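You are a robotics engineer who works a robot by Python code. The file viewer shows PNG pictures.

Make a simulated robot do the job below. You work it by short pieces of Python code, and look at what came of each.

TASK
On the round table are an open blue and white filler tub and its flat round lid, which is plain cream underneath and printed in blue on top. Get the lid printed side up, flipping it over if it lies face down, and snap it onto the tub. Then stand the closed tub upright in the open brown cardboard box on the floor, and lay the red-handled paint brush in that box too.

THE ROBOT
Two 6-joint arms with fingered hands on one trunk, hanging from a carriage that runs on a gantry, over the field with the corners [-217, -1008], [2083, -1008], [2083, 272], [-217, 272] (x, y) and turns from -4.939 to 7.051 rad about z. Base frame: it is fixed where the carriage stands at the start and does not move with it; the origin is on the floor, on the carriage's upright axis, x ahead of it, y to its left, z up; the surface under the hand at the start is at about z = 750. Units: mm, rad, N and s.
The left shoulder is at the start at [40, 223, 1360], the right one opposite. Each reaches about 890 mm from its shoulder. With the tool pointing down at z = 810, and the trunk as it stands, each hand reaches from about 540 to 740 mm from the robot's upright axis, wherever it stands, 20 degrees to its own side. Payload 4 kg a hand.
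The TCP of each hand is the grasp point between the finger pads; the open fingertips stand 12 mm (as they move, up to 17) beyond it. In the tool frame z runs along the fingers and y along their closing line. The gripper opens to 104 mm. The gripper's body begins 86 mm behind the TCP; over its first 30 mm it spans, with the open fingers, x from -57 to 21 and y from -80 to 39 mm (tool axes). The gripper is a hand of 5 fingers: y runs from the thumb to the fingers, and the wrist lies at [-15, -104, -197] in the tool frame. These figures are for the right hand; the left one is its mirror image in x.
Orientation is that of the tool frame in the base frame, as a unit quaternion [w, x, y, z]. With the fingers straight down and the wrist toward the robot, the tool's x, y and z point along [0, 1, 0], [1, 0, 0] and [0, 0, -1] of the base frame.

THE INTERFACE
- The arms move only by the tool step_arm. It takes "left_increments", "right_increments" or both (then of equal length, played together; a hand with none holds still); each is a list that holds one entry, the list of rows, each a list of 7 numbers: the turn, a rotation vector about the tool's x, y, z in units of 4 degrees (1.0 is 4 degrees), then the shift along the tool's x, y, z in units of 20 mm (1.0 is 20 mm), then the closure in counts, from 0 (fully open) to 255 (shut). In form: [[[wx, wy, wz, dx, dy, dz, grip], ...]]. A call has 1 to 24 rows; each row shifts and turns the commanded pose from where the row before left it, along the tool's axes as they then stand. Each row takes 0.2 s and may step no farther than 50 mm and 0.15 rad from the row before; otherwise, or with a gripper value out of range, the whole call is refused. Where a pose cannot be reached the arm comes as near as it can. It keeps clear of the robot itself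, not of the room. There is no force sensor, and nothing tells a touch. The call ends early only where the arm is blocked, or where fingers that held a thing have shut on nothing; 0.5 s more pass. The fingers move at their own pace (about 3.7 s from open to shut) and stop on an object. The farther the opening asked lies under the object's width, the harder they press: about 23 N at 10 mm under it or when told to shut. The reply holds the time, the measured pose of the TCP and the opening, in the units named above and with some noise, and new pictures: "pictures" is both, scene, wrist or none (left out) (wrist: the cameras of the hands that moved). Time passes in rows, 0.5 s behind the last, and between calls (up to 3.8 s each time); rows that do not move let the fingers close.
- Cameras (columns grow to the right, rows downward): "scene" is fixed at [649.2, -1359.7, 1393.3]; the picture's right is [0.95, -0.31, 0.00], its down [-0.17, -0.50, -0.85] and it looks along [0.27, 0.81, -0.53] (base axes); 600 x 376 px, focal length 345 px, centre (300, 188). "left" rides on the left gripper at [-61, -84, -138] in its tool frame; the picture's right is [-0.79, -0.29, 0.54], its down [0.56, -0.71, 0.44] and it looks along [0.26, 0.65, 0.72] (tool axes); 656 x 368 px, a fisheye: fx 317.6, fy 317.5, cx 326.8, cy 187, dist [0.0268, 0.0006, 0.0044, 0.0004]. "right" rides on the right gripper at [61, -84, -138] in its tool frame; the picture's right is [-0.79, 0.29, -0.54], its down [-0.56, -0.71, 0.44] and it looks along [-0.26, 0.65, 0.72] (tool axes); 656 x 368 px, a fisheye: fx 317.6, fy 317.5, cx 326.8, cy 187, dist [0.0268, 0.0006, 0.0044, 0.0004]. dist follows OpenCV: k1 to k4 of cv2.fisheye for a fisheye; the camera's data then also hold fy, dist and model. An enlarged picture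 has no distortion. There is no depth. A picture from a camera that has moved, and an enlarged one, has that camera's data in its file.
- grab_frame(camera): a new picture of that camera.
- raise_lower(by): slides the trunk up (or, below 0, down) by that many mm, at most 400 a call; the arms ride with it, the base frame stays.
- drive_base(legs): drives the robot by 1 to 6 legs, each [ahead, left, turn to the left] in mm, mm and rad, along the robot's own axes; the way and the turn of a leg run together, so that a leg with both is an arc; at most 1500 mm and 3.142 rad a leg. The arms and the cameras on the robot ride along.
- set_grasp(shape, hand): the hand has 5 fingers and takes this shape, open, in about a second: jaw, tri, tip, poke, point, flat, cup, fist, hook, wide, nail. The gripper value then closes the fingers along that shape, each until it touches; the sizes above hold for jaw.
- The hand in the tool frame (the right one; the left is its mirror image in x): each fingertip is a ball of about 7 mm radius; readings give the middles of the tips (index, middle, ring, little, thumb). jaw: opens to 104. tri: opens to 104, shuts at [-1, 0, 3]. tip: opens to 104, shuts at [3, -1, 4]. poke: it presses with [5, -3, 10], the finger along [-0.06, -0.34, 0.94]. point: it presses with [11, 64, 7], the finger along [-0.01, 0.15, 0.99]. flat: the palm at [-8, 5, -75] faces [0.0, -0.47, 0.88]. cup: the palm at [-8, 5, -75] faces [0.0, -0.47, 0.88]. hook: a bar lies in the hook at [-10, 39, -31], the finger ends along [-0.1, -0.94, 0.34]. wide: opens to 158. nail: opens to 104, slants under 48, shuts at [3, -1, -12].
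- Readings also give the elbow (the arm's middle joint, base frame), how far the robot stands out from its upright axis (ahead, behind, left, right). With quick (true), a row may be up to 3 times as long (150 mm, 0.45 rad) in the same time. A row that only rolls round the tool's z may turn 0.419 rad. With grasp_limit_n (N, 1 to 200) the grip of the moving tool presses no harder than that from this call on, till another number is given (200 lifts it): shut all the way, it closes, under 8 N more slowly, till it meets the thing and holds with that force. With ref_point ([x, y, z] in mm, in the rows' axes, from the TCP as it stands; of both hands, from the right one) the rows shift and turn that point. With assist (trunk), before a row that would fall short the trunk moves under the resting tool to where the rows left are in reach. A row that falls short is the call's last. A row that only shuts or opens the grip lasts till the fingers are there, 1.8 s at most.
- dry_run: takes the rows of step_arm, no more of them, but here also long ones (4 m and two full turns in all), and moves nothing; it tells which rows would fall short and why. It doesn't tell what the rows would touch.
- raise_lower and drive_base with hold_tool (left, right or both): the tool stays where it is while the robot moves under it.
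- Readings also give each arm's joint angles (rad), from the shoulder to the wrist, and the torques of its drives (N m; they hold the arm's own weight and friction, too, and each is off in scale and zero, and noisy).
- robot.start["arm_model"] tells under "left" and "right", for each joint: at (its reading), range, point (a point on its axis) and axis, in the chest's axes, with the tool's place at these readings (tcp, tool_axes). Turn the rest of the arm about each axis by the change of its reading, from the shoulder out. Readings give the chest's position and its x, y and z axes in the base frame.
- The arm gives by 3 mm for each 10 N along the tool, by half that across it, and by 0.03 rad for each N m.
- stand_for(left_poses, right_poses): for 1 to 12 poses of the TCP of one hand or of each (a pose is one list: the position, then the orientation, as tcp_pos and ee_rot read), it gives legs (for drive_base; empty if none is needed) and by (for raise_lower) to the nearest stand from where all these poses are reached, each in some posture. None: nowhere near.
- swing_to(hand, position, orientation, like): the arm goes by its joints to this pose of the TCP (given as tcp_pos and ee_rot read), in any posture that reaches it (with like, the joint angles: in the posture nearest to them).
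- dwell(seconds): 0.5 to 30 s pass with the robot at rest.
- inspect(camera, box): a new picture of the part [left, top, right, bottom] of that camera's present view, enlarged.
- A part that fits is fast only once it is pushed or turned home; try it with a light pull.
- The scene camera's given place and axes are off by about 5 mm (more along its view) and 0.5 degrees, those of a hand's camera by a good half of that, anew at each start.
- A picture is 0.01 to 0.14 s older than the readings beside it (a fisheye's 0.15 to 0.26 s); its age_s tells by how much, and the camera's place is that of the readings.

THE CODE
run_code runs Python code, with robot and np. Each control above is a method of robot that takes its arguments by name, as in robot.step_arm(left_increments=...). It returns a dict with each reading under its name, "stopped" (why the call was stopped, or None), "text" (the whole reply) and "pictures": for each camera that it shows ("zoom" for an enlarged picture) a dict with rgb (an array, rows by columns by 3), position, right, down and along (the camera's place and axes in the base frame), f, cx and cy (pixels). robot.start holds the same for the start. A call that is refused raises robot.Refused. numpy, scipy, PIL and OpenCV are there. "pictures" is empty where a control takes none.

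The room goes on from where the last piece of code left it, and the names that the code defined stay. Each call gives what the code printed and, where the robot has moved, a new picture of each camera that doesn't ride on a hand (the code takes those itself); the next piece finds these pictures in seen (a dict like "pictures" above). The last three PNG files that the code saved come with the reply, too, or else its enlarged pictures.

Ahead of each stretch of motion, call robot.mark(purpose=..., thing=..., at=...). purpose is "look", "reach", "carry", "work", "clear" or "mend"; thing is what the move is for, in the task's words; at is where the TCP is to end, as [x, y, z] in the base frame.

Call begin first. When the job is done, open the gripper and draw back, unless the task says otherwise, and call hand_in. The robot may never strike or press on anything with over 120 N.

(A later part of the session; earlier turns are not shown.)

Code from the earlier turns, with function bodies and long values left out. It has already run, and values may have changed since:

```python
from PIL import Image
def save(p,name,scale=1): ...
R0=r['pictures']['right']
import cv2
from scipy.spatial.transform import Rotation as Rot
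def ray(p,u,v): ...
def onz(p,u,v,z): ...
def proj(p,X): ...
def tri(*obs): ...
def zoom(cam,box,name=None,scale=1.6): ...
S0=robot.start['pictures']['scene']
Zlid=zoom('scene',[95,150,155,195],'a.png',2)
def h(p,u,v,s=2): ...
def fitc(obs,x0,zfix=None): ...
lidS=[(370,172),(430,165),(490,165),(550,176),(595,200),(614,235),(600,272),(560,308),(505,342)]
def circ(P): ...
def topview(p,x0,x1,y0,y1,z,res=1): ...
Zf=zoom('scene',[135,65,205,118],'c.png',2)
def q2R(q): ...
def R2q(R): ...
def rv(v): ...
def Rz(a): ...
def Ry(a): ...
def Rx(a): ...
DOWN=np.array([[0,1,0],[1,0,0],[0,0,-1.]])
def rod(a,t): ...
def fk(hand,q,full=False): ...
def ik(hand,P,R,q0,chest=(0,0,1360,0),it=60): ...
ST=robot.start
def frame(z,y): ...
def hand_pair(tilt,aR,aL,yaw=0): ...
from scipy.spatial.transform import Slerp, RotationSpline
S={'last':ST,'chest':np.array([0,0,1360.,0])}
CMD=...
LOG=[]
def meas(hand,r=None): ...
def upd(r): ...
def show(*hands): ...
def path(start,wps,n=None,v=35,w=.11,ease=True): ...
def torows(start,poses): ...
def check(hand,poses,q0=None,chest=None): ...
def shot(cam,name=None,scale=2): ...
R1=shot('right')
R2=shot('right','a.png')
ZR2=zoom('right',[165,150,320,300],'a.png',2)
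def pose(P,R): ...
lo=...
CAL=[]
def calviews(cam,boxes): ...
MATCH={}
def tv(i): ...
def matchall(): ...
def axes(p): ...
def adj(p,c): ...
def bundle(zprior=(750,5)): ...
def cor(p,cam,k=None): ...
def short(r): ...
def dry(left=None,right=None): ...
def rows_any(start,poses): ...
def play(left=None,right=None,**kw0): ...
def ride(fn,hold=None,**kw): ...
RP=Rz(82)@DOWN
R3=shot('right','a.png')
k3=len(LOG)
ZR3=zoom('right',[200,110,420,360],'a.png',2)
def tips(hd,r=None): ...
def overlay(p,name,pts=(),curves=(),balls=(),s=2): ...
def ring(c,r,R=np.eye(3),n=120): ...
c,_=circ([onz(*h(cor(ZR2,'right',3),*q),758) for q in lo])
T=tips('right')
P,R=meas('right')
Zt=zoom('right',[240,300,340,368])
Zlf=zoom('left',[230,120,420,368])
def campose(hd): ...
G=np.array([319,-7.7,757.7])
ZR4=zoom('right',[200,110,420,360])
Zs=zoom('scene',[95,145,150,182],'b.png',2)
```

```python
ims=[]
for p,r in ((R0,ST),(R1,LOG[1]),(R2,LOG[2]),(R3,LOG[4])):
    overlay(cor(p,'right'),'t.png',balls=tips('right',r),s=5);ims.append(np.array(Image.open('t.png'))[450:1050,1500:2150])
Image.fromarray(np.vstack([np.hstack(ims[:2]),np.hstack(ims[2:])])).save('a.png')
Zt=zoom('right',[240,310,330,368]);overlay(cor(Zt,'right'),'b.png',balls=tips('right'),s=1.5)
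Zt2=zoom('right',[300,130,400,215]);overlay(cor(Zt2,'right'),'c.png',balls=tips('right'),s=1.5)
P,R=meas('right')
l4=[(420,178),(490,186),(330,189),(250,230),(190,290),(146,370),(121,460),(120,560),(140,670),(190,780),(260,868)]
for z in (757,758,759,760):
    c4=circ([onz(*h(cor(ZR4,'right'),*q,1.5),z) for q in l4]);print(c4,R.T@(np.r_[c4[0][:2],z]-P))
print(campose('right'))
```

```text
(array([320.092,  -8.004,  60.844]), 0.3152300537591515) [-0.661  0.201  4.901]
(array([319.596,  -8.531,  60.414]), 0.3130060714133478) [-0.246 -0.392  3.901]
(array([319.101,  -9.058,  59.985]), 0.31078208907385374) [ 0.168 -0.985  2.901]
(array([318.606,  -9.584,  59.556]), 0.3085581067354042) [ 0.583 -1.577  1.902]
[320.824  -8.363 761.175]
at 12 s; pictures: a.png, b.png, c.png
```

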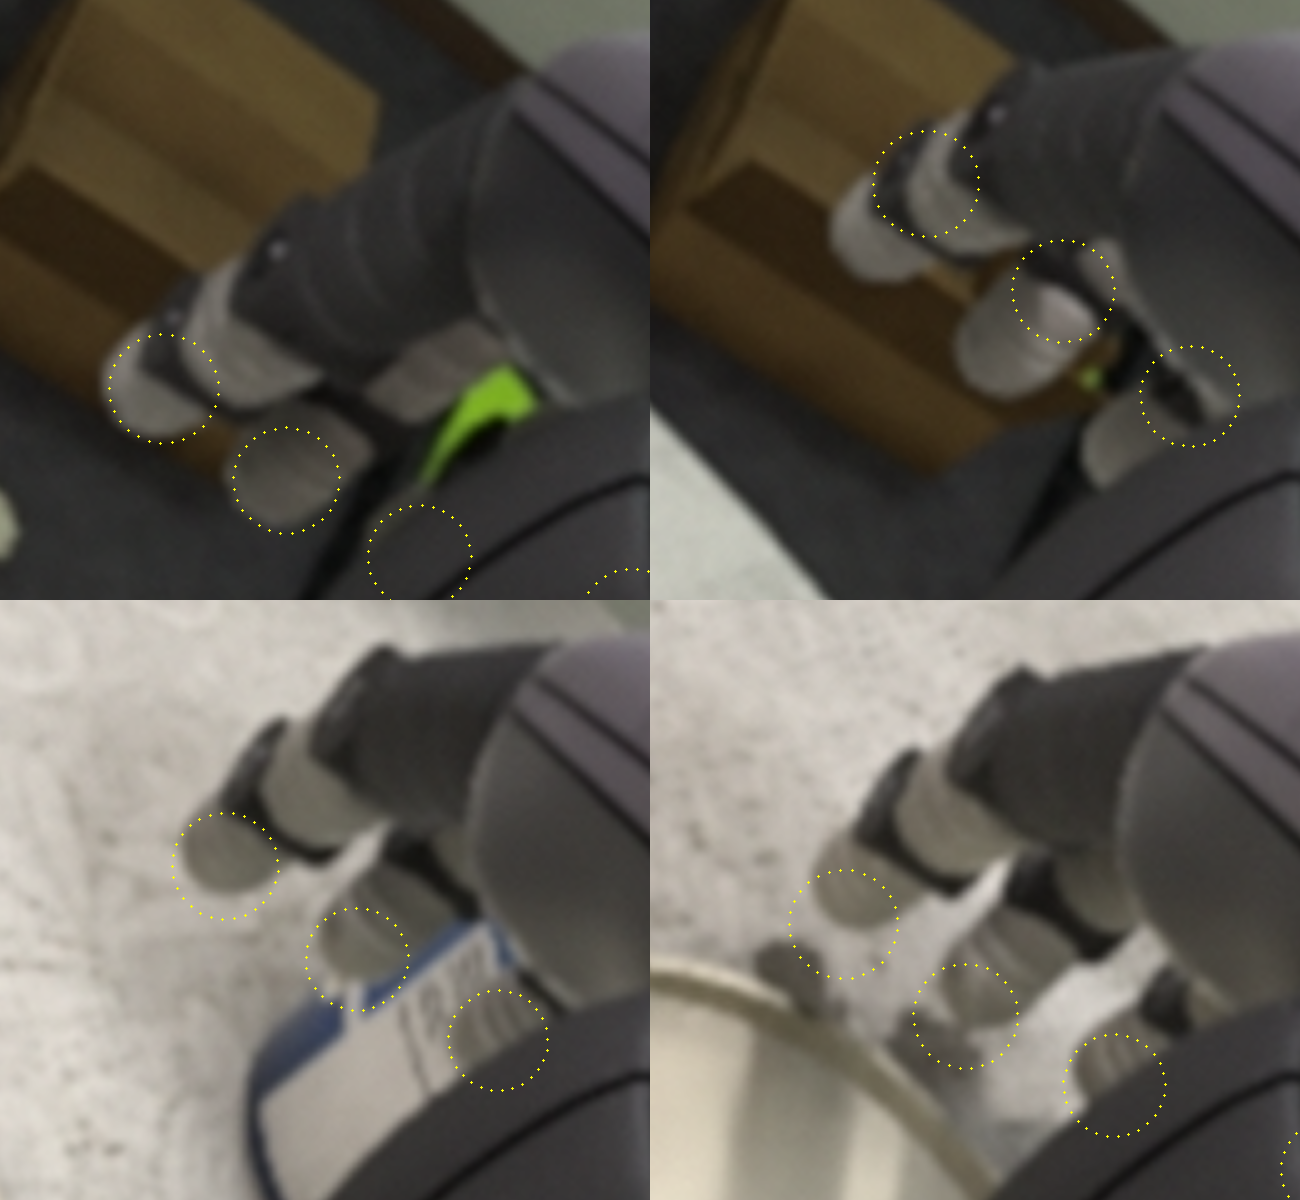

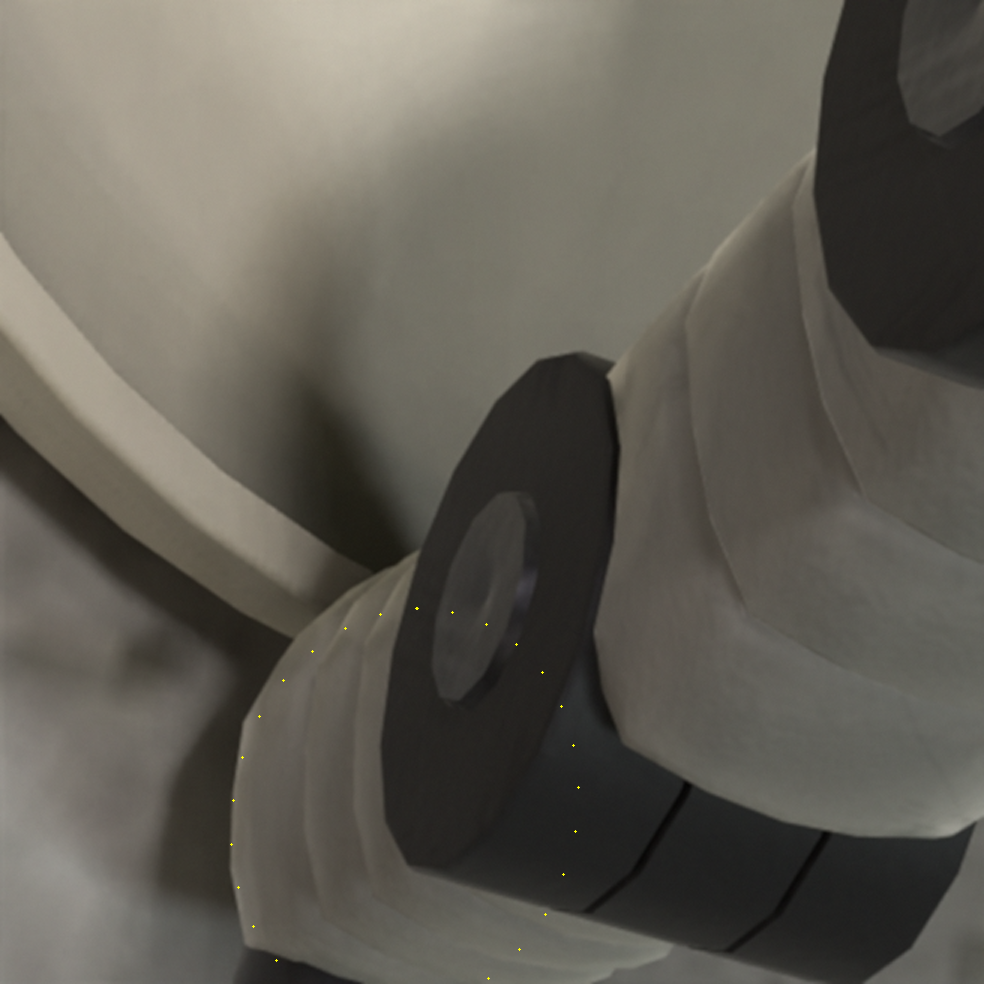

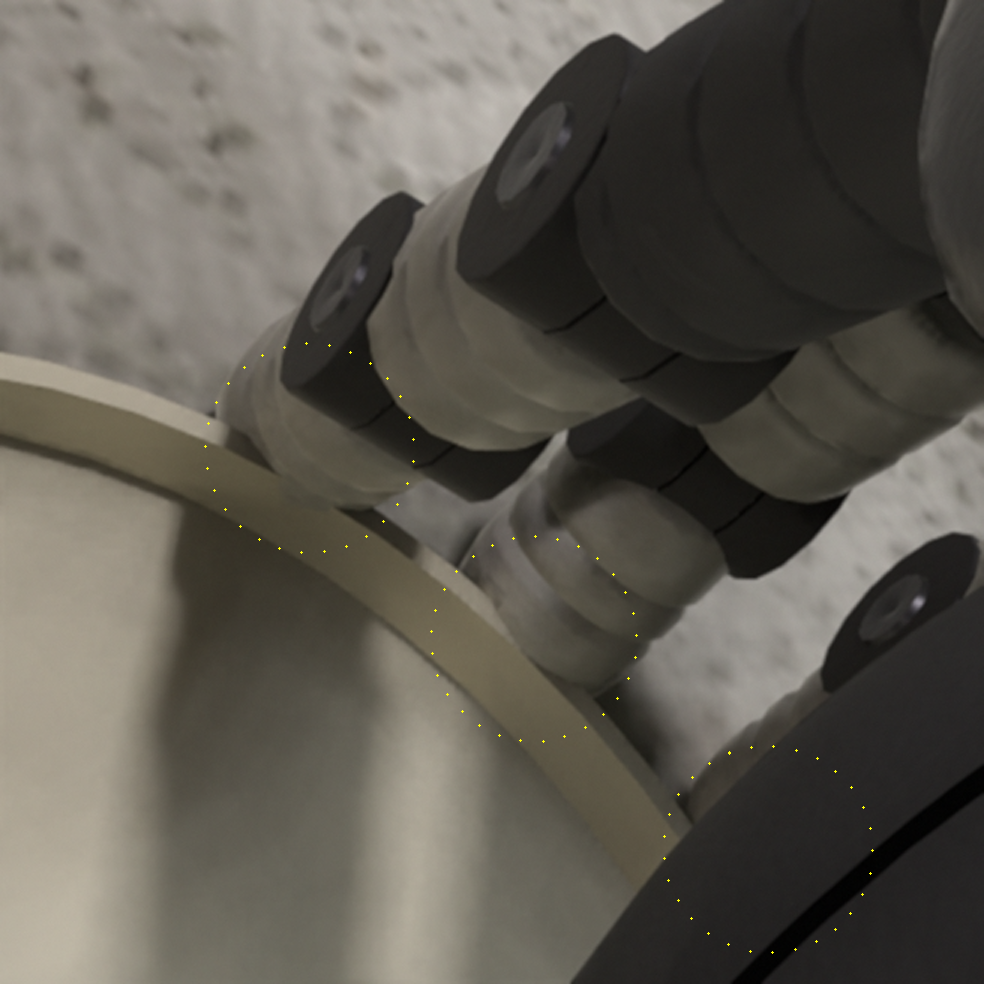

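```python
robot.mark(purpose='carry',thing='lid',at=[370,108,1040])
play(right=path(CMD['right'],[(G+[0,0,36],RP,255)],n=4))
ZR5=zoom('right',[200,110,420,360]);overlay(cor(ZR5,'right'),'a.png',balls=tips('right'),s=1.5);Zs=zoom('scene',[85,138,140,175],'b.png',2)
```

```text
DRY ['every row is in reach']
time_s: 12.8
left_tcp_pos: [444.9, 443.5, 1136.6]
left_ee_rot: [0.0, 0.708, 0.707, 0.0]
left_opening: 103.6
left_shape: jaw
left_fingertips: [[-11.0, 57.6, 3.1], [10.6, 59.9, 4.1], [31.3, 60.2, -0.6], [54.5, 56.0, -17.8], [-0.4, -58.9, 1.8]]
left_joint angles: [0.501, 0.3, 0.0, 2.094, 0.318, -1.925, 0.159]
left_joint torques: [15.2, 5.57, 1.29, 1.82, -0.54, 0.85, 0.09]
left_elbow: [142.1, 436.1, 1083.7]
right_tcp_pos: [320.0, -6.8, 793.7]
right_ee_rot: [0.0, 0.069, 0.998, 0.002]
right_opening: 92.3
right_shape: wide
right_fingertips: [[9.6, 49.5, 4.2], [-9.8, 46.7, 3.3], [-30.5, 44.9, 0.3], [-51.4, 42.0, -12.1], [0.7, -57.6, 2.2]]
right_joint angles: [0.049, -0.145, 0.0, 1.642, 0.496, -1.59, -1.4]
right_joint torques: [10.66, -2.62, 0.44, 7.67, 0.22, -0.07, 0.0]
right_elbow: [3.4, -63.5, 1020.9]
right joints allow a turn about the tool's z of: [0.349, -0.698]
trunk travel left (down, up): [-613.0, 187.0]
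robot x, y, heading: [-79.6, 105.6, -0.003]
stands out: [602.0, 94.0, 396.0, 286.0]
chest position: [-81.2, 108.8, 1359.1]
chest axes: [[1.0, -0.0016, 0.0], [0.0016, 1.0, 0.0], [0.0, 0.0, 1.0]]
stopped in row 4 (right hand): the held thing left the tool; the commanded pose is now the measured one
Traceback (most recent call last):
  File "code21", line 3, in <module>
    play(right=path(CMD['right'],[(G+[0,0,36],RP,255)],n=4))
    ~~~~^^^^^^^^^^^^^^^^^^^^^^^^^^^^^^^^^^^^^^^^^^^^^^^^^^^^
  File "code16", line 20, in play
    if r['stopped'] or short(r): print(r['text']);raise RuntimeError('stopped or short')
                                                  ^^^^^^^^^^^^^^^^^^^^^^^^^^^^^^^^^^^^^^
RuntimeError: stopped or short
at 13 s; pictures: scene
```

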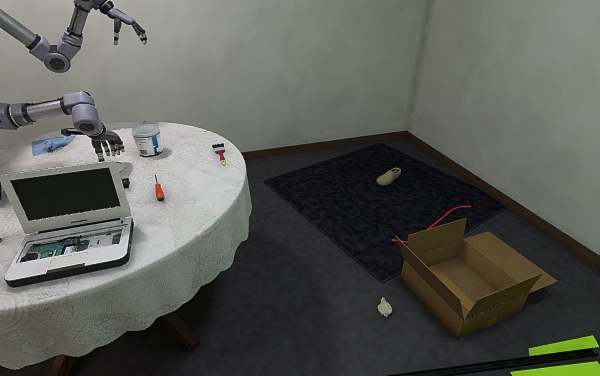

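```python
R5=shot('right','c.png')
ZR5=zoom('right',[180,130,400,360]);overlay(cor(ZR5,'right'),'a.png',balls=tips('right'),s=1.5);Zs=zoom('scene',[85,138,155,185],'b.png',2)
```

```text
at 15 s; pictures: c.png, a.png, b.png
```

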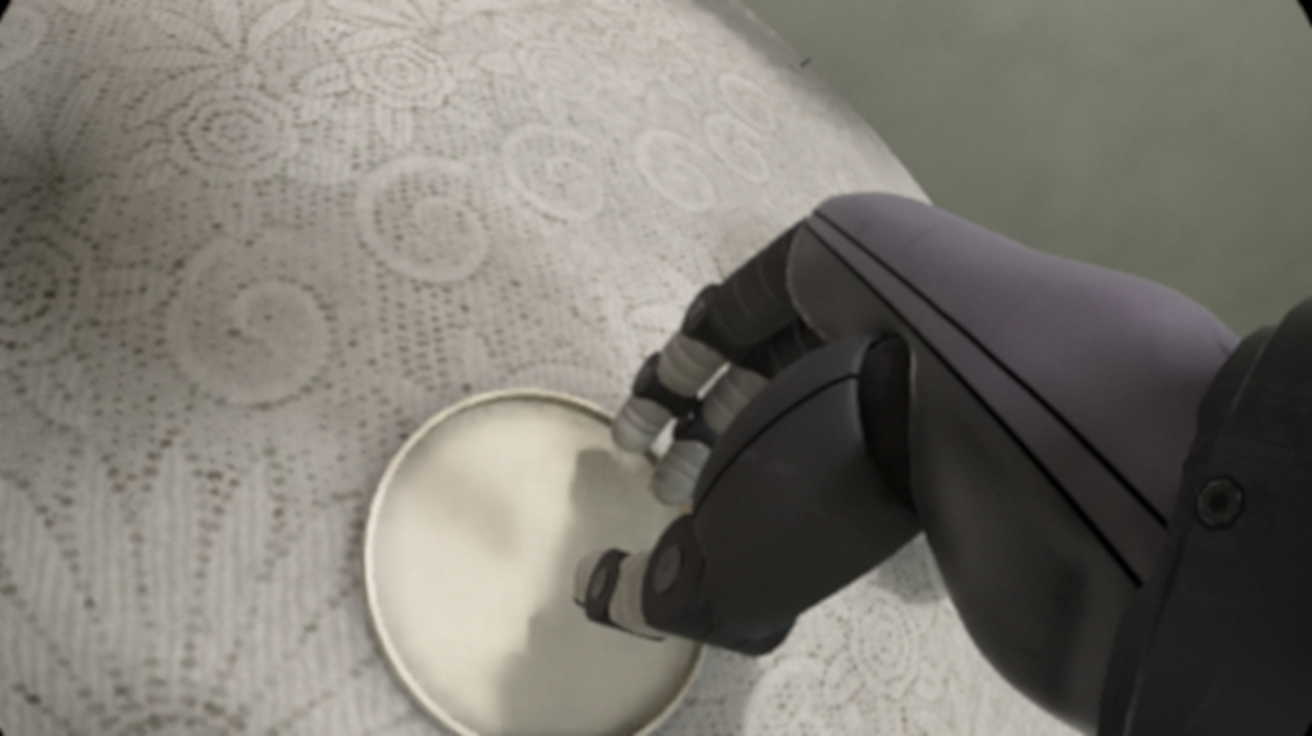

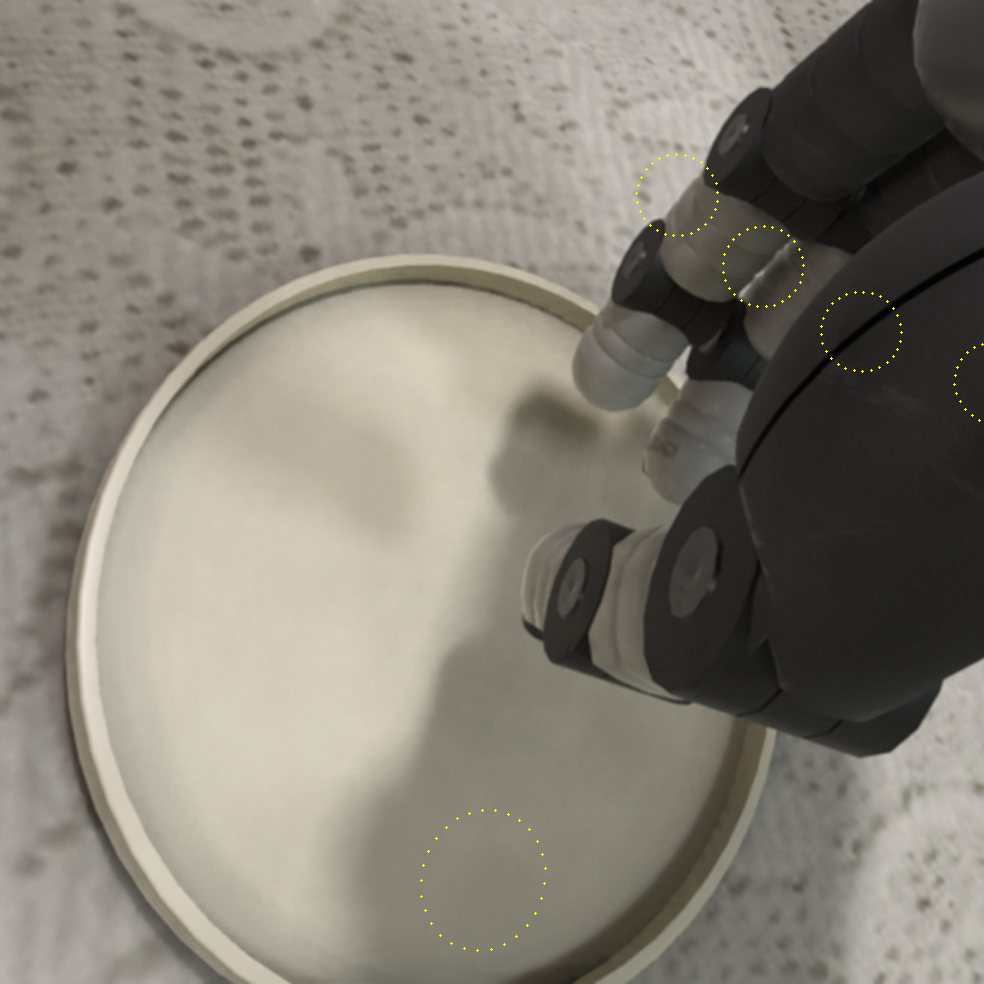

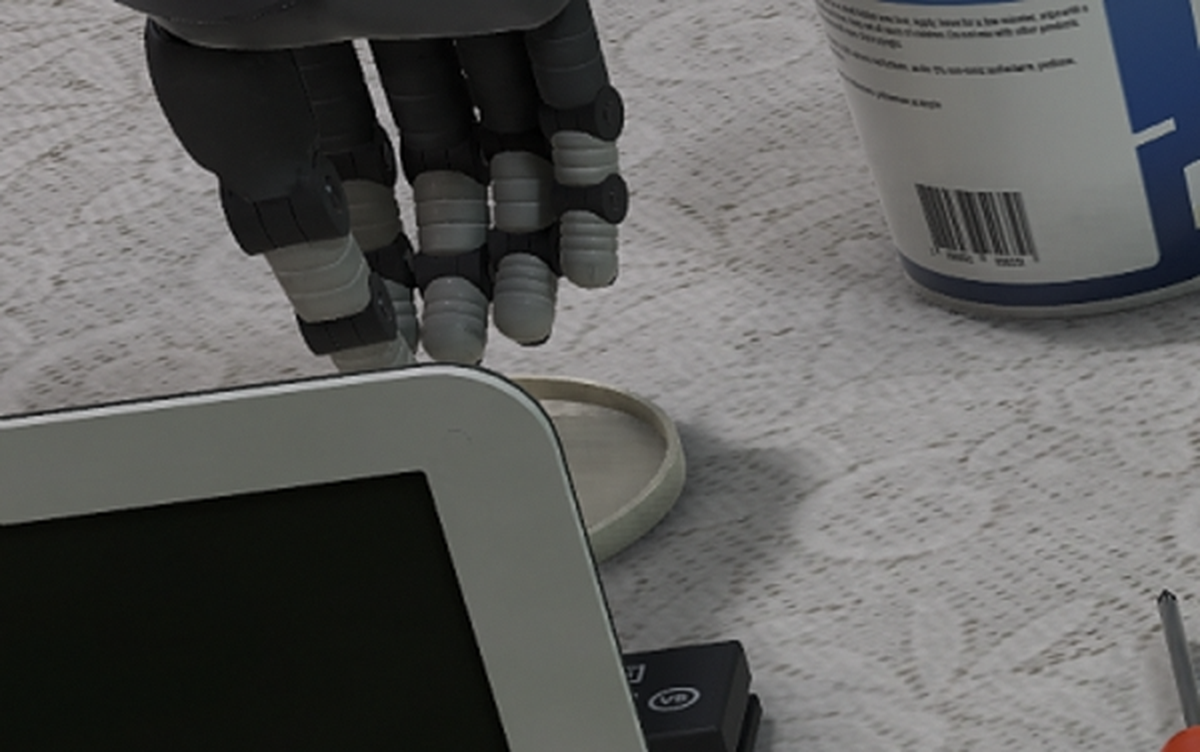

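```python
P,R=meas('right');CMD['right']=[P,R,255]
calviews('right',[[20,10,220,190],[180,10,380,190],[20,150,220,330]]);k5=len(LOG)
CALall=list(CAL)
for key in list(MATCH):
    if any(CAL[i][0]=='right' and CAL[i][2] in (3,5) for i in key): MATCH[key]=np.zeros((0,4))
for i in range(len(CAL)):
    for j in range(i):
        if any(CAL[t][0]=='right' and CAL[t][2] in (3,5) for t in (i,j)): MATCH[i,j]=np.zeros((0,4))
bundle()
l5=[(420,254),(500,263),(580,297),(330,269),(250,308),(180,363),(120,445),(85,540),(77,640),(92,750),(130,850),(200,950),(775,735),(748,825),(700,905),(640,972)]
for z in (756,758,760): print(z,circ([onz(*h(cor(ZR5,'right',k5),*q,1.5),z) for q in l5]))
Zlid3=zoom('scene',[108,156,132,176])
c5=circ([onz(*h(cor(ZR5,'right',k5),*q,1.5),758) for q in l5])[0]
overlay(cor(Zlid3,'scene'),'a.png',curves=[ring([c5[0],c5[1],758],c5[2]),ring([c5[0],c5[1],750],c5[2])])
overlay(cor(ZR5,'right',k5),'b.png',curves=[ring([c5[0],c5[1],758],c5[2]),ring([c5[0],c5[1],750],c5[2]),ring([c5[0],c5[1],752],c5[2]-2.3)])
```

```text
n 1794 med 0.07475962634214284 table 751.178525572799 +- 1.5784171582221462
left [ 1.194 -1.609  0.91  -0.454 -2.702 -1.387] [1.395 1.212 1.223 1.596 1.504 1.626]
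right [ 2.179  2.141  0.701 -0.245 -0.975 -0.79 ] [0.918 0.87  1.063 1.512 1.391 1.597]
scene [ 1.974 -1.924 -5.435  4.301 -0.208 -6.23 ] [2.273 1.531 2.766 0.261 1.59  0.992]
('left', 0) [ 0.653 -0.382  0.641 -0.451  0.15  -0.251]
('left', 3) [-0.578  0.282 -0.584  0.387 -0.53   0.056]
('right', 0) [-0.058  0.099 -0.453  0.401 -0.463  0.299]
('right', 2) [-0.007  0.176  0.396 -0.39  -0.022 -0.613]
('right', 3) [ 0.  0.  0.  0. -0. -0.]
('right', 5) [ 0.  0.  0. -0.  0. -0.]
('right', 7) [ 0.201 -0.141  0.1   -0.046  0.347  0.203]
756 (array([317.463, -21.238,  59.312]), 0.5280808479033325)
758 (array([316.693, -21.962,  58.632]), 0.5220261890005347)
760 (array([315.922, -22.687,  57.952]), 0.5159715300956975)
at 15 s; pictures: a.png, b.png
```

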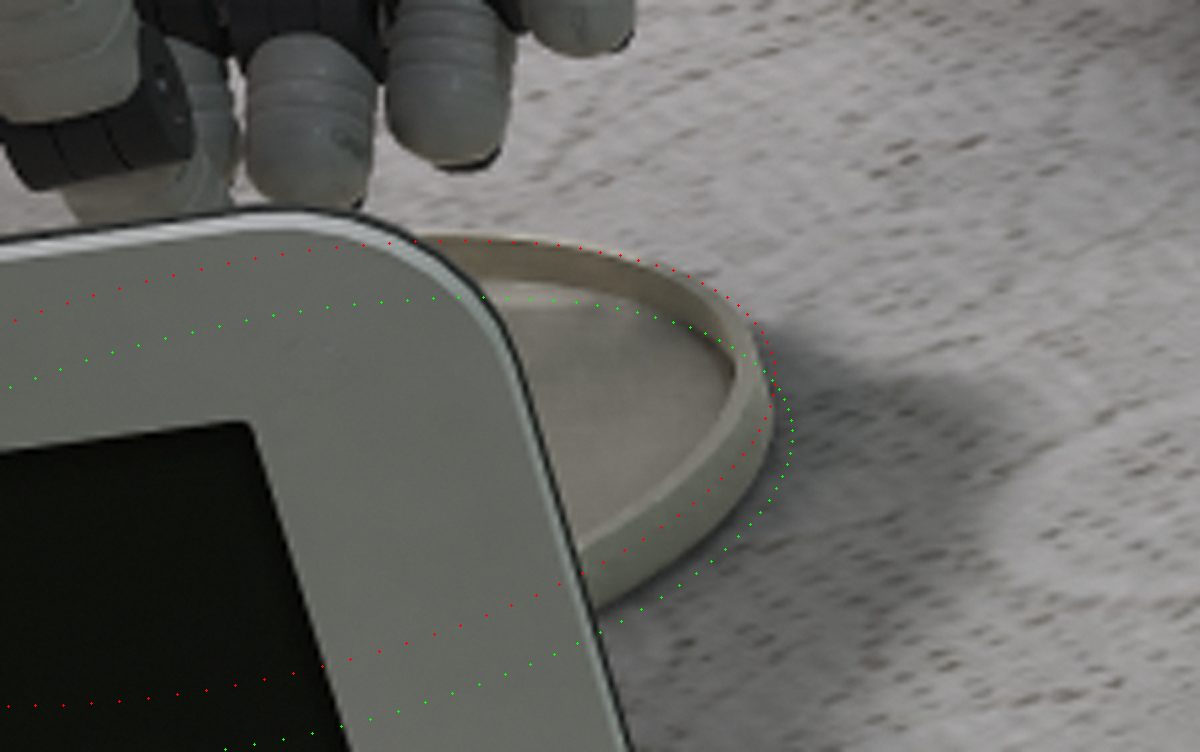

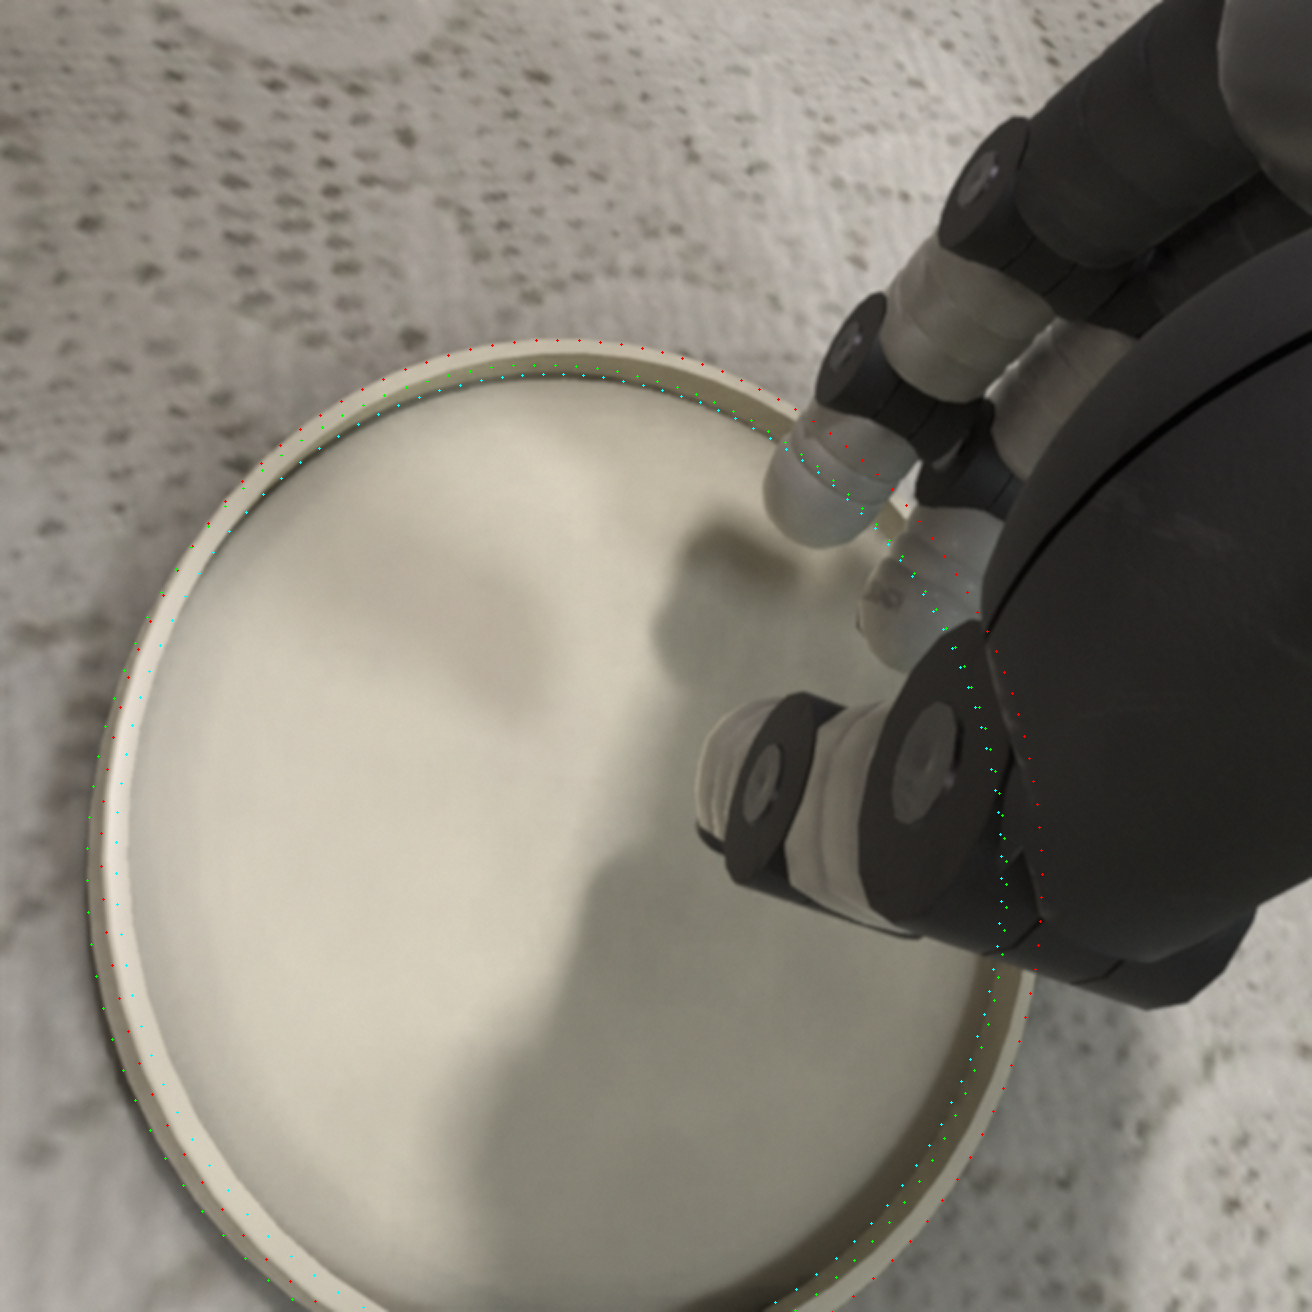

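```python
G=np.array([316.3,-21.6,758.2]);RG=RP@Rx(-1.4)
robot.mark(purpose='mend',thing='lid',at=[316,-22,758])
up=G+[0,0,28]
play(right=[(p,r,50) for p,r,g in path(CMD['right'],[(up,RG,50)],n=7)]+[(up,RG,50)]+path((up,RG,50),[(G,RG,50)],n=4)+[(G,RG,255)],grasp_limit_n=6)
print(tips('right'))
Zt=zoom('right',[200,110,420,368]);overlay(cor(Zt,'right'),'a.png',balls=tips('right'),s=1.5);Zs=zoom('scene',[100,150,136,176],'b.png',2)
```

```text
DRY ['every row is in reach']
t 19.7 stopped None chest [ -81.1    108.8   1359.1     -0.001]
right P [314.7 -22.5 758.1] err [-1.6 -0.9 -0.1] rot err [-0.009 -0.002  0.002] open 112.5
  tips [[11.1, 62.9, 1.2], [-9.9, 64.3, 1.5], [-31.0, 56.4, -0.5], [-53.6, 52.9, -17.9], [-1.0, -63.0, -1.4]]
  q [0.045, -0.084, 0.0, 1.538, 0.574, -1.494, -1.456] tau [9.82, -2.57, 0.83, 6.19, 0.26, 0.04, 0.0]
[[312.365  41.34  757.889]
 [333.36   39.841 757.672]
 [353.162  29.081 759.605]
 [374.976  22.232 777.011]
 [307.016 -85.052 758.48 ]]
at 20 s; pictures: scene, a.png, b.png
```

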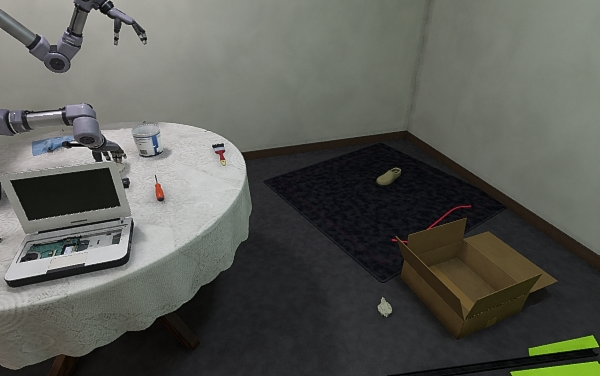

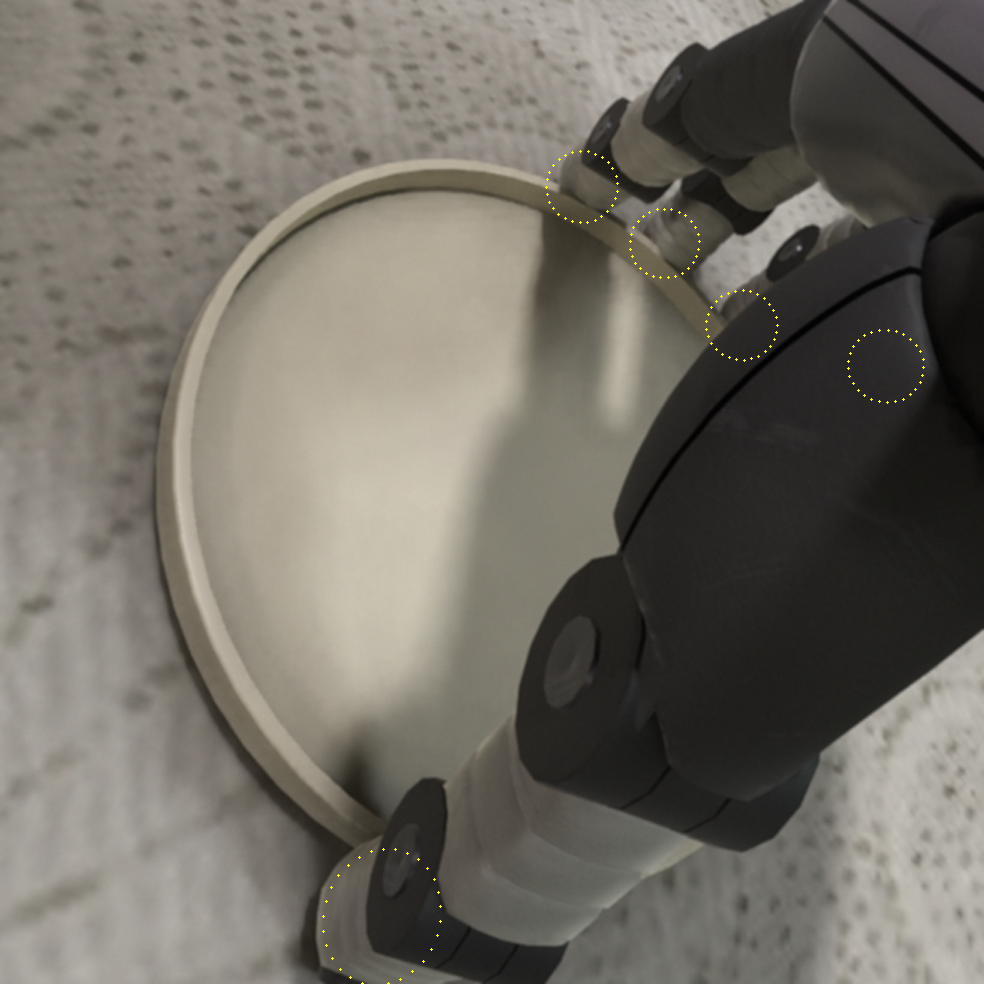

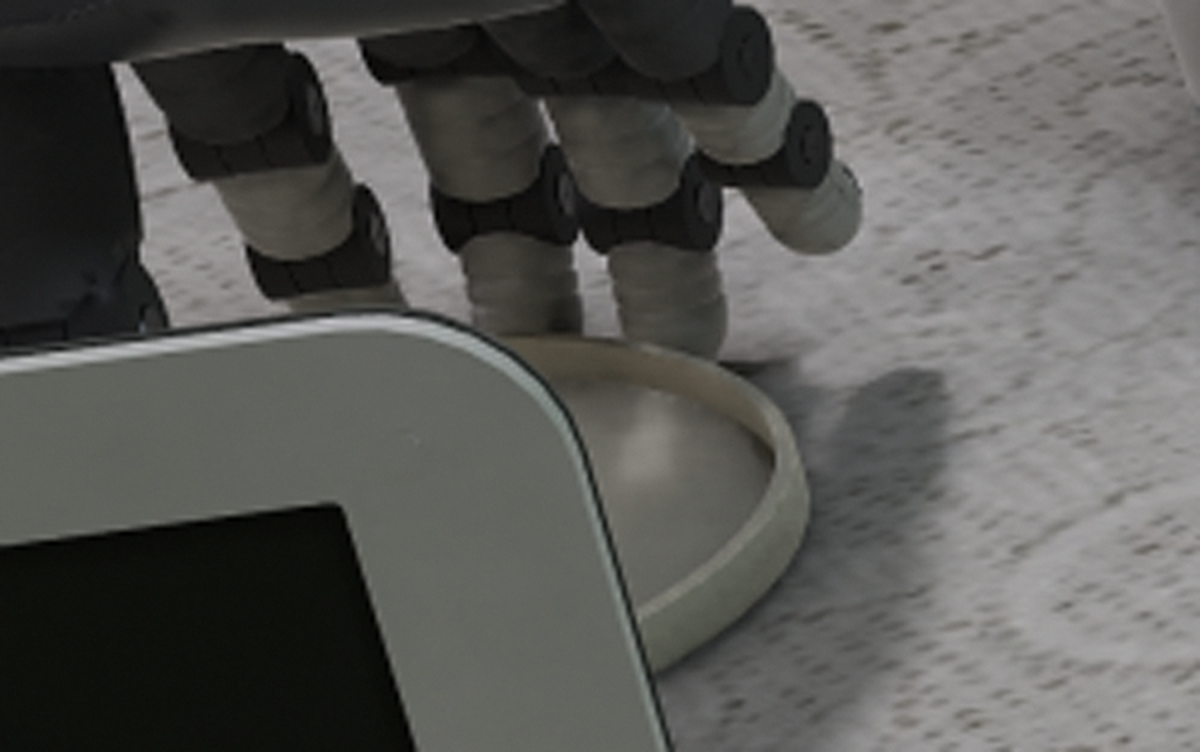

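```python
play(right=[(G+[0,0,-1.7],RG,255),(G+[0,0,-3.3],RG,255)])
print(tips('right'))
SEAT=dict(S['last'])
```

```text
DRY ['every row is in reach']
t 20.5 stopped None chest [ -81.     108.5   1359.2     -0.002]
right P [315.6 -21.8 757.5] err [-0.7 -0.2  2.6] rot err [-0.005 -0.004  0.004] open 112.6
  tips [[11.1, 62.9, 1.2], [-10.5, 62.9, 2.4], [-31.0, 56.4, -0.5], [-53.8, 52.5, -17.1], [1.3, -64.4, 0.2]]
  q [0.047, -0.082, 0.0, 1.532, 0.581, -1.491, -1.459] tau [7.62, -1.97, 0.66, 5.37, -0.21, 0.29, -0.07]
[[313.139  42.036 757.529]
 [334.548  39.128 756.429]
 [353.955  29.851 759.291]
 [375.894  22.57  775.914]
 [305.583 -85.412 755.983]]
at 21 s; pictures: scene
```

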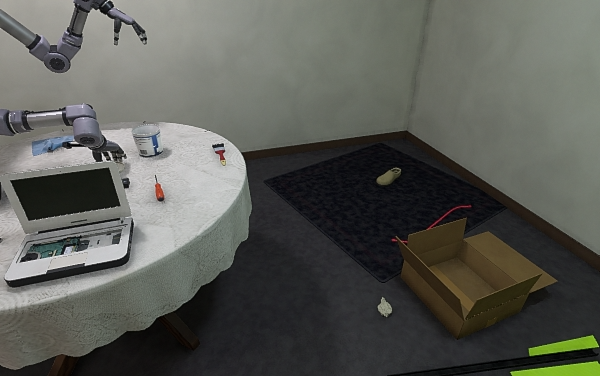

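```python
for HP,tl,aR,aL in [([370,125,1020],-15,55,-35),([370,125,1040],-10,60,-30),([380,115,1040],-20,55,-35),([350,125,1000],-20,60,-30)]:
    HP=np.array(HP,float);RR,RL=hand_pair(tl,aR,aL);print(HP,tl,aR,aL)
    a=path(CMD['right'],[(G+[0,0,35],RG,255),(HP,RR,255)]);check('right',a)
    b=path(CMD['left'],[(HP-RL[:,2]*50,RL,30)],n=len(a));q=check('left',b);check('left',[(HP,RL,0)],q)
    dry(left=b+[(HP,RL,30)],right=a+[a[-1]])
    print('left low pts',[HP+RL@np.array(v) for v in ([66,97,-15],[15,-104,-197],[-61,-84,-138])])
    print('right low pts',[HP+RR@np.array(v) for v in ([0,-93,-15],[-15,-104,-197],[61,-84,-138])])
```

```text
[ 370.  125. 1020.] -15 55 -35
right 15 rows; max err 0.000 min margin 0.313 max dq 0.15 min wrist z 968 min elbow z 1016 [ 0.039 -0.034  0.     1.705  1.762 -1.18  -0.88 ]
left 15 rows; max err 0.000 min margin 0.083 max dq 0.14 min wrist z 1002 min elbow z 1016 [-0.104  0.105  0.     1.918  1.391 -1.07   0.999]
left 1 rows; max err 0.000 min margin 0.319 max dq 0.19 min wrist z 1015 min elbow z 1015 [-0.102 -0.082  0.     1.958  1.205 -1.146  1.025]
DRY ['every row is in reach']
left low pts [array([411.602, 111.096, 910.155]), array([ 276.205,  327.546, 1014.763]), array([ 336.179,  283.701, 1079.087])]
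right low pts [array([316.657,  90.794, 950.297]), array([322.635, -89.563, 980.388]), array([ 271.851,  -17.051, 1023.049])]
[ 370.  125. 1040.] -10 60 -30
right 15 rows; max err 0.000 min margin 0.313 max dq 0.17 min wrist z 968 min elbow z 1016 [ 0.067 -0.021  0.     1.659  1.903 -1.211 -0.985]
left 15 rows; max err 0.000 min margin 0.083 max dq 0.14 min wrist z 1036 min elbow z 1015 [-0.113  0.091  0.     2.027  1.277 -1.078  1.018]
left 1 rows; max err 0.000 min margin 0.281 max dq 0.21 min wrist z 1044 min elbow z 1016 [-0.105 -0.12   0.     2.047  1.092 -1.177  1.007]
DRY ['every row is in reach']
left low pts [array([421.004, 121.425, 933.343]), array([ 272.433,  325.781, 1044.208]), array([ 327.754,  277.37 , 1109.423])]
right low pts [array([323.5  ,  96.242, 963.288]), array([330.99 , -85.949, 978.124]), array([ 275.172,  -18.239, 1022.359])]
[ 380.  115. 1040.] -20 55 -35
right 14 rows; max err 0.000 min margin 0.313 max dq 0.16 min wrist z 968 min elbow z 1016 [ 0.061 -0.023  0.     1.805  1.637 -1.182 -0.746]
left 14 rows; max err 0.000 min margin 0.081 max dq 0.16 min wrist z 1000 min elbow z 1015 [-0.075  0.075  0.     1.89   1.447 -1.061  1.   ]
left 1 rows; max err 0.000 min margin 0.296 max dq 0.19 min wrist z 1017 min elbow z 1016 [-0.074 -0.106  0.     1.939  1.259 -1.132  1.041]
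DRY ['every row is in reach']
left low pts [array([421.602,  91.575, 931.785]), array([ 286.205,  316.319, 1017.13 ]), array([ 346.179,  278.246, 1085.031])]
right low pts [array([326.657,  74.849, 973.543]), array([ 332.635, -102.199, 1019.239]), array([ 281.851,  -26.245, 1055.418])]
[ 350.  125. 1000.] -20 60 -30
right 14 rows; max err 0.000 min margin 0.313 max dq 0.16 min wrist z 968 min elbow z 1015 [ 0.006 -0.032  0.     1.729  1.714 -1.239 -0.968]
left 14 rows; max err 0.000 min margin 0.090 max dq 0.17 min wrist z 952 min elbow z 1017 [-0.156  0.12   0.     1.818  1.62  -0.995  0.732]
left 1 rows; max err 0.000 min margin 0.353 max dq 0.20 min wrist z 969 min elbow z 1015 [-0.164 -0.049  0.     1.884  1.424 -1.044  0.798]
DRY ['every row is in reach']
left low pts [array([401.004, 102.958, 895.584]), array([252.433, 323.462, 969.279]), array([ 307.754,  287.111, 1041.91 ])]
right low pts [array([303.5  ,  83.358, 929.447]), array([310.99 , -93.489, 975.695]), array([ 255.172,  -19.127, 1007.5  ])]
at 21 s; pictures: scene
```

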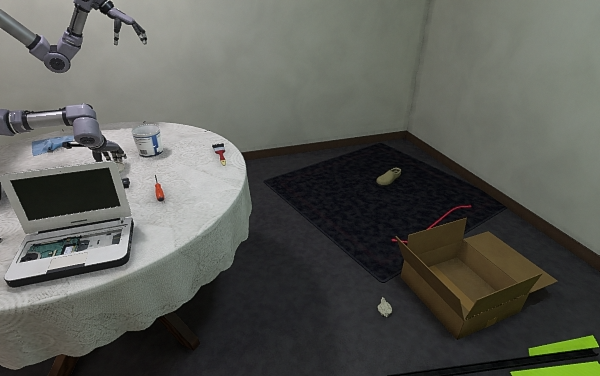

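```python
HP=np.array([368,125,1020.]);RR,RL=hand_pair(-15,55,-35)
robot.mark(purpose='carry',thing='lid',at=[368,125,1020])
upd(robot.set_grasp(shape='wide',hand='left'));show('right')
play(right=[(G+[0,0,d],RG,255) for d in (0,4,11,20,28)])
Zt=zoom('right',[200,110,420,368]);overlay(cor(Zt,'right'),'a.png',balls=tips('right'),s=1.5);Zs=zoom('scene',[92,145,136,176],'b.png',2)
```

```text
t 21.4 stopped None chest [ -81.     108.6   1359.1     -0.002]
right P [315.5 -21.8 757.8] err [-0.8 -0.2  2.9] rot err [-0.005 -0.004  0.002] open 110.5
  tips [[11.1, 62.9, 1.2], [-10.5, 62.9, 2.4], [-31.0, 56.4, -0.5], [-53.8, 52.5, -17.1], [-0.1, -63.9, -0.4]]
  q [0.045, -0.086, 0.0, 1.536, 0.574, -1.491, -1.456] tau [7.54, -2.1, 0.38, 5.62, -0.27, 0.4, -0.12]
DRY ['every row is in reach']
t 22.9 stopped None chest [ -81.2    108.7   1359.1     -0.002]
right P [314.3 -22.1 784.9] err [-2.  -0.5 -1.3] rot err [-0.005 -0.002  0.002] open 110.5
  tips [[11.1, 62.3, 1.0], [-10.5, 62.9, 2.4], [-30.9, 57.4, 1.1], [-53.8, 52.5, -17.1], [0.0, -63.5, -0.6]]
  q [0.033, -0.091, 0.0, 1.637, 0.567, -1.567, -1.408] tau [10.65, -2.23, 0.81, 6.9, 0.24, 0.03, -0.04]
at 23 s; pictures: scene, a.png, b.png
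```

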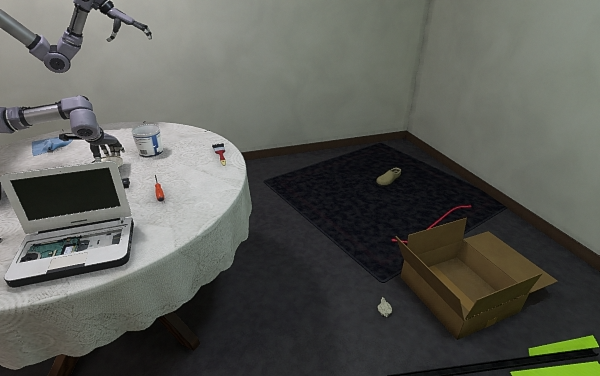

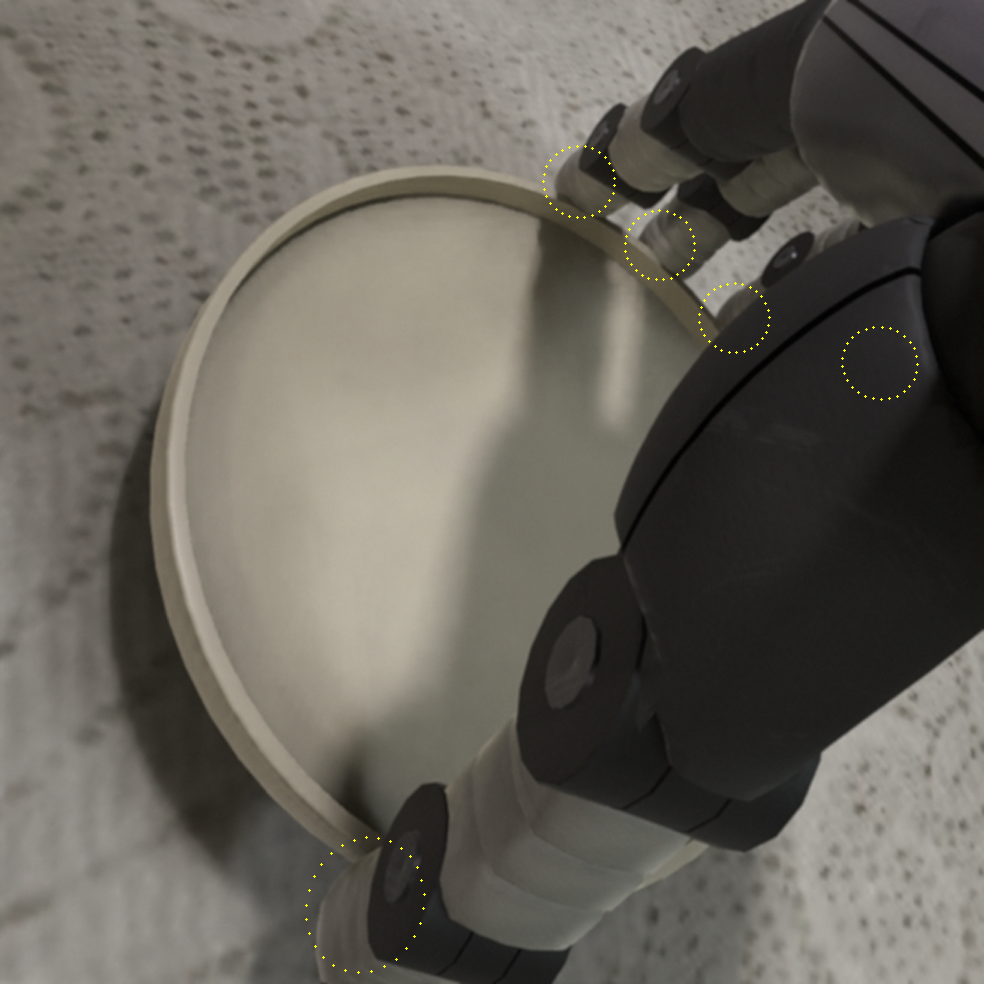

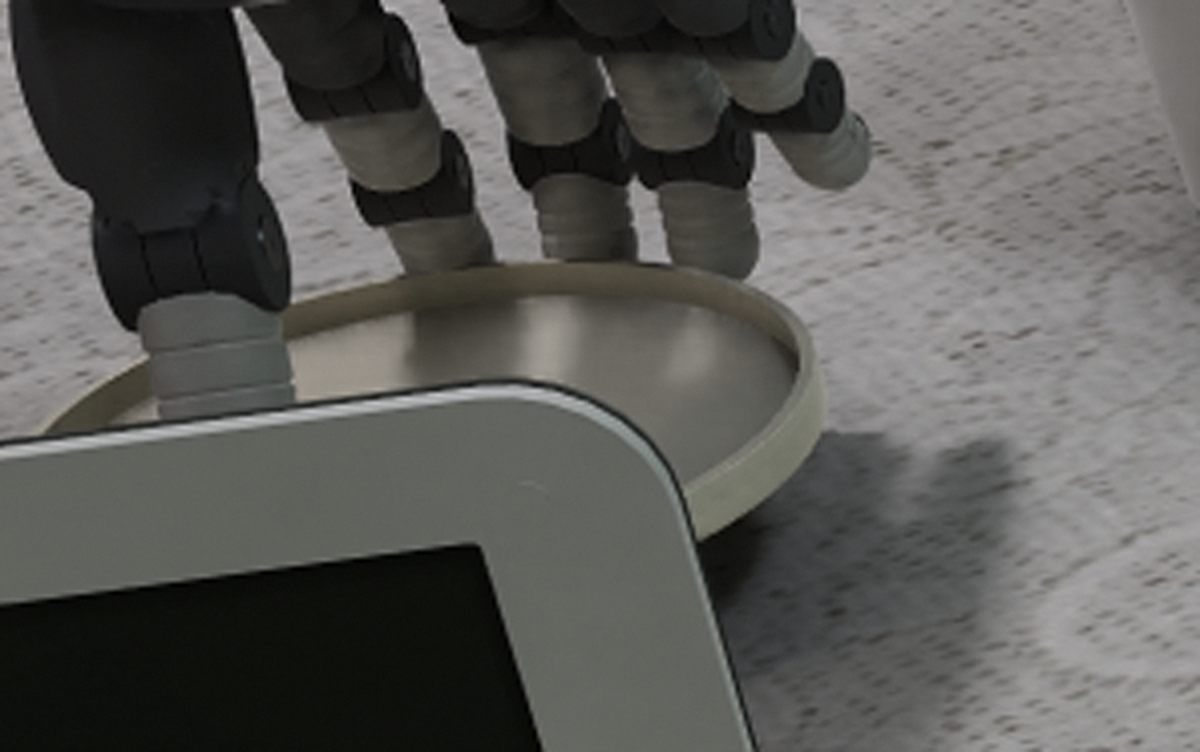

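```python
ZRh0=Zt
RRg=RR@Rx(-1.5)
a=path(CMD['right'],[(HP-RR[:,2]*3.5,RRg,255)],n=16)
b=path(CMD['left'],[(HP-RL[:,2]*120+[10,0,20],Slerp([0,1],Rot.from_matrix([CMD['left'][1],RL]))(.85).as_matrix(),25),(HP-RL[:,2]*28,RL,30)],n=16)
play(left=b+[b[-1]],right=a+[a[-1]])
L6=shot('left','c.png',1.5)
Zt=zoom('right',[200,110,420,368]);overlay(cor(Zt,'right'),'a.png',balls=tips('right'),s=1.5)
u=proj(S0,HP)[0];Zs=zoom('scene',[int(u[0]-45),int(u[1]-32),int(u[0]+45),int(u[1]+32)],'b.png',2)
```

```text
DRY ['every row is in reach']
t 26.7 stopped None chest [ -81.2    108.8   1359.1     -0.001]
left P [ 366.   151.6 1014.1] err [-2.    -0.446  1.347] rot err [ 0.     0.004 -0.006] open 139.6
  tips [[-13.0, 75.7, -9.6], [10.4, 77.0, -7.5], [33.0, 76.8, -12.3], [58.5, 69.9, -29.8], [0.4, -76.5, -9.2]]
  q [-0.11, 0.019, 0.0, 1.948, 1.304, -1.11, 1.019] tau [7.9, 0.29, 1.5, 3.67, 0.32, 0.33, -0.04]
right P [ 365.8  122.  1022.1] err [-2.2    0.381  1.194] rot err [-0.003  0.001  0.001] open 111.3
  tips [[11.1, 62.3, 1.0], [-10.0, 62.4, 3.0], [-31.7, 55.7, 0.9], [-53.8, 52.5, -17.1], [0.0, -63.5, -0.6]]
  q [0.019, -0.023, 0.0, 1.716, 1.798, -1.166, -0.895] tau [10.0, -1.53, 0.94, 7.27, 1.2, -0.03, -0.12]
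at 27 s; pictures: scene, c.png, a.png, b.png
```

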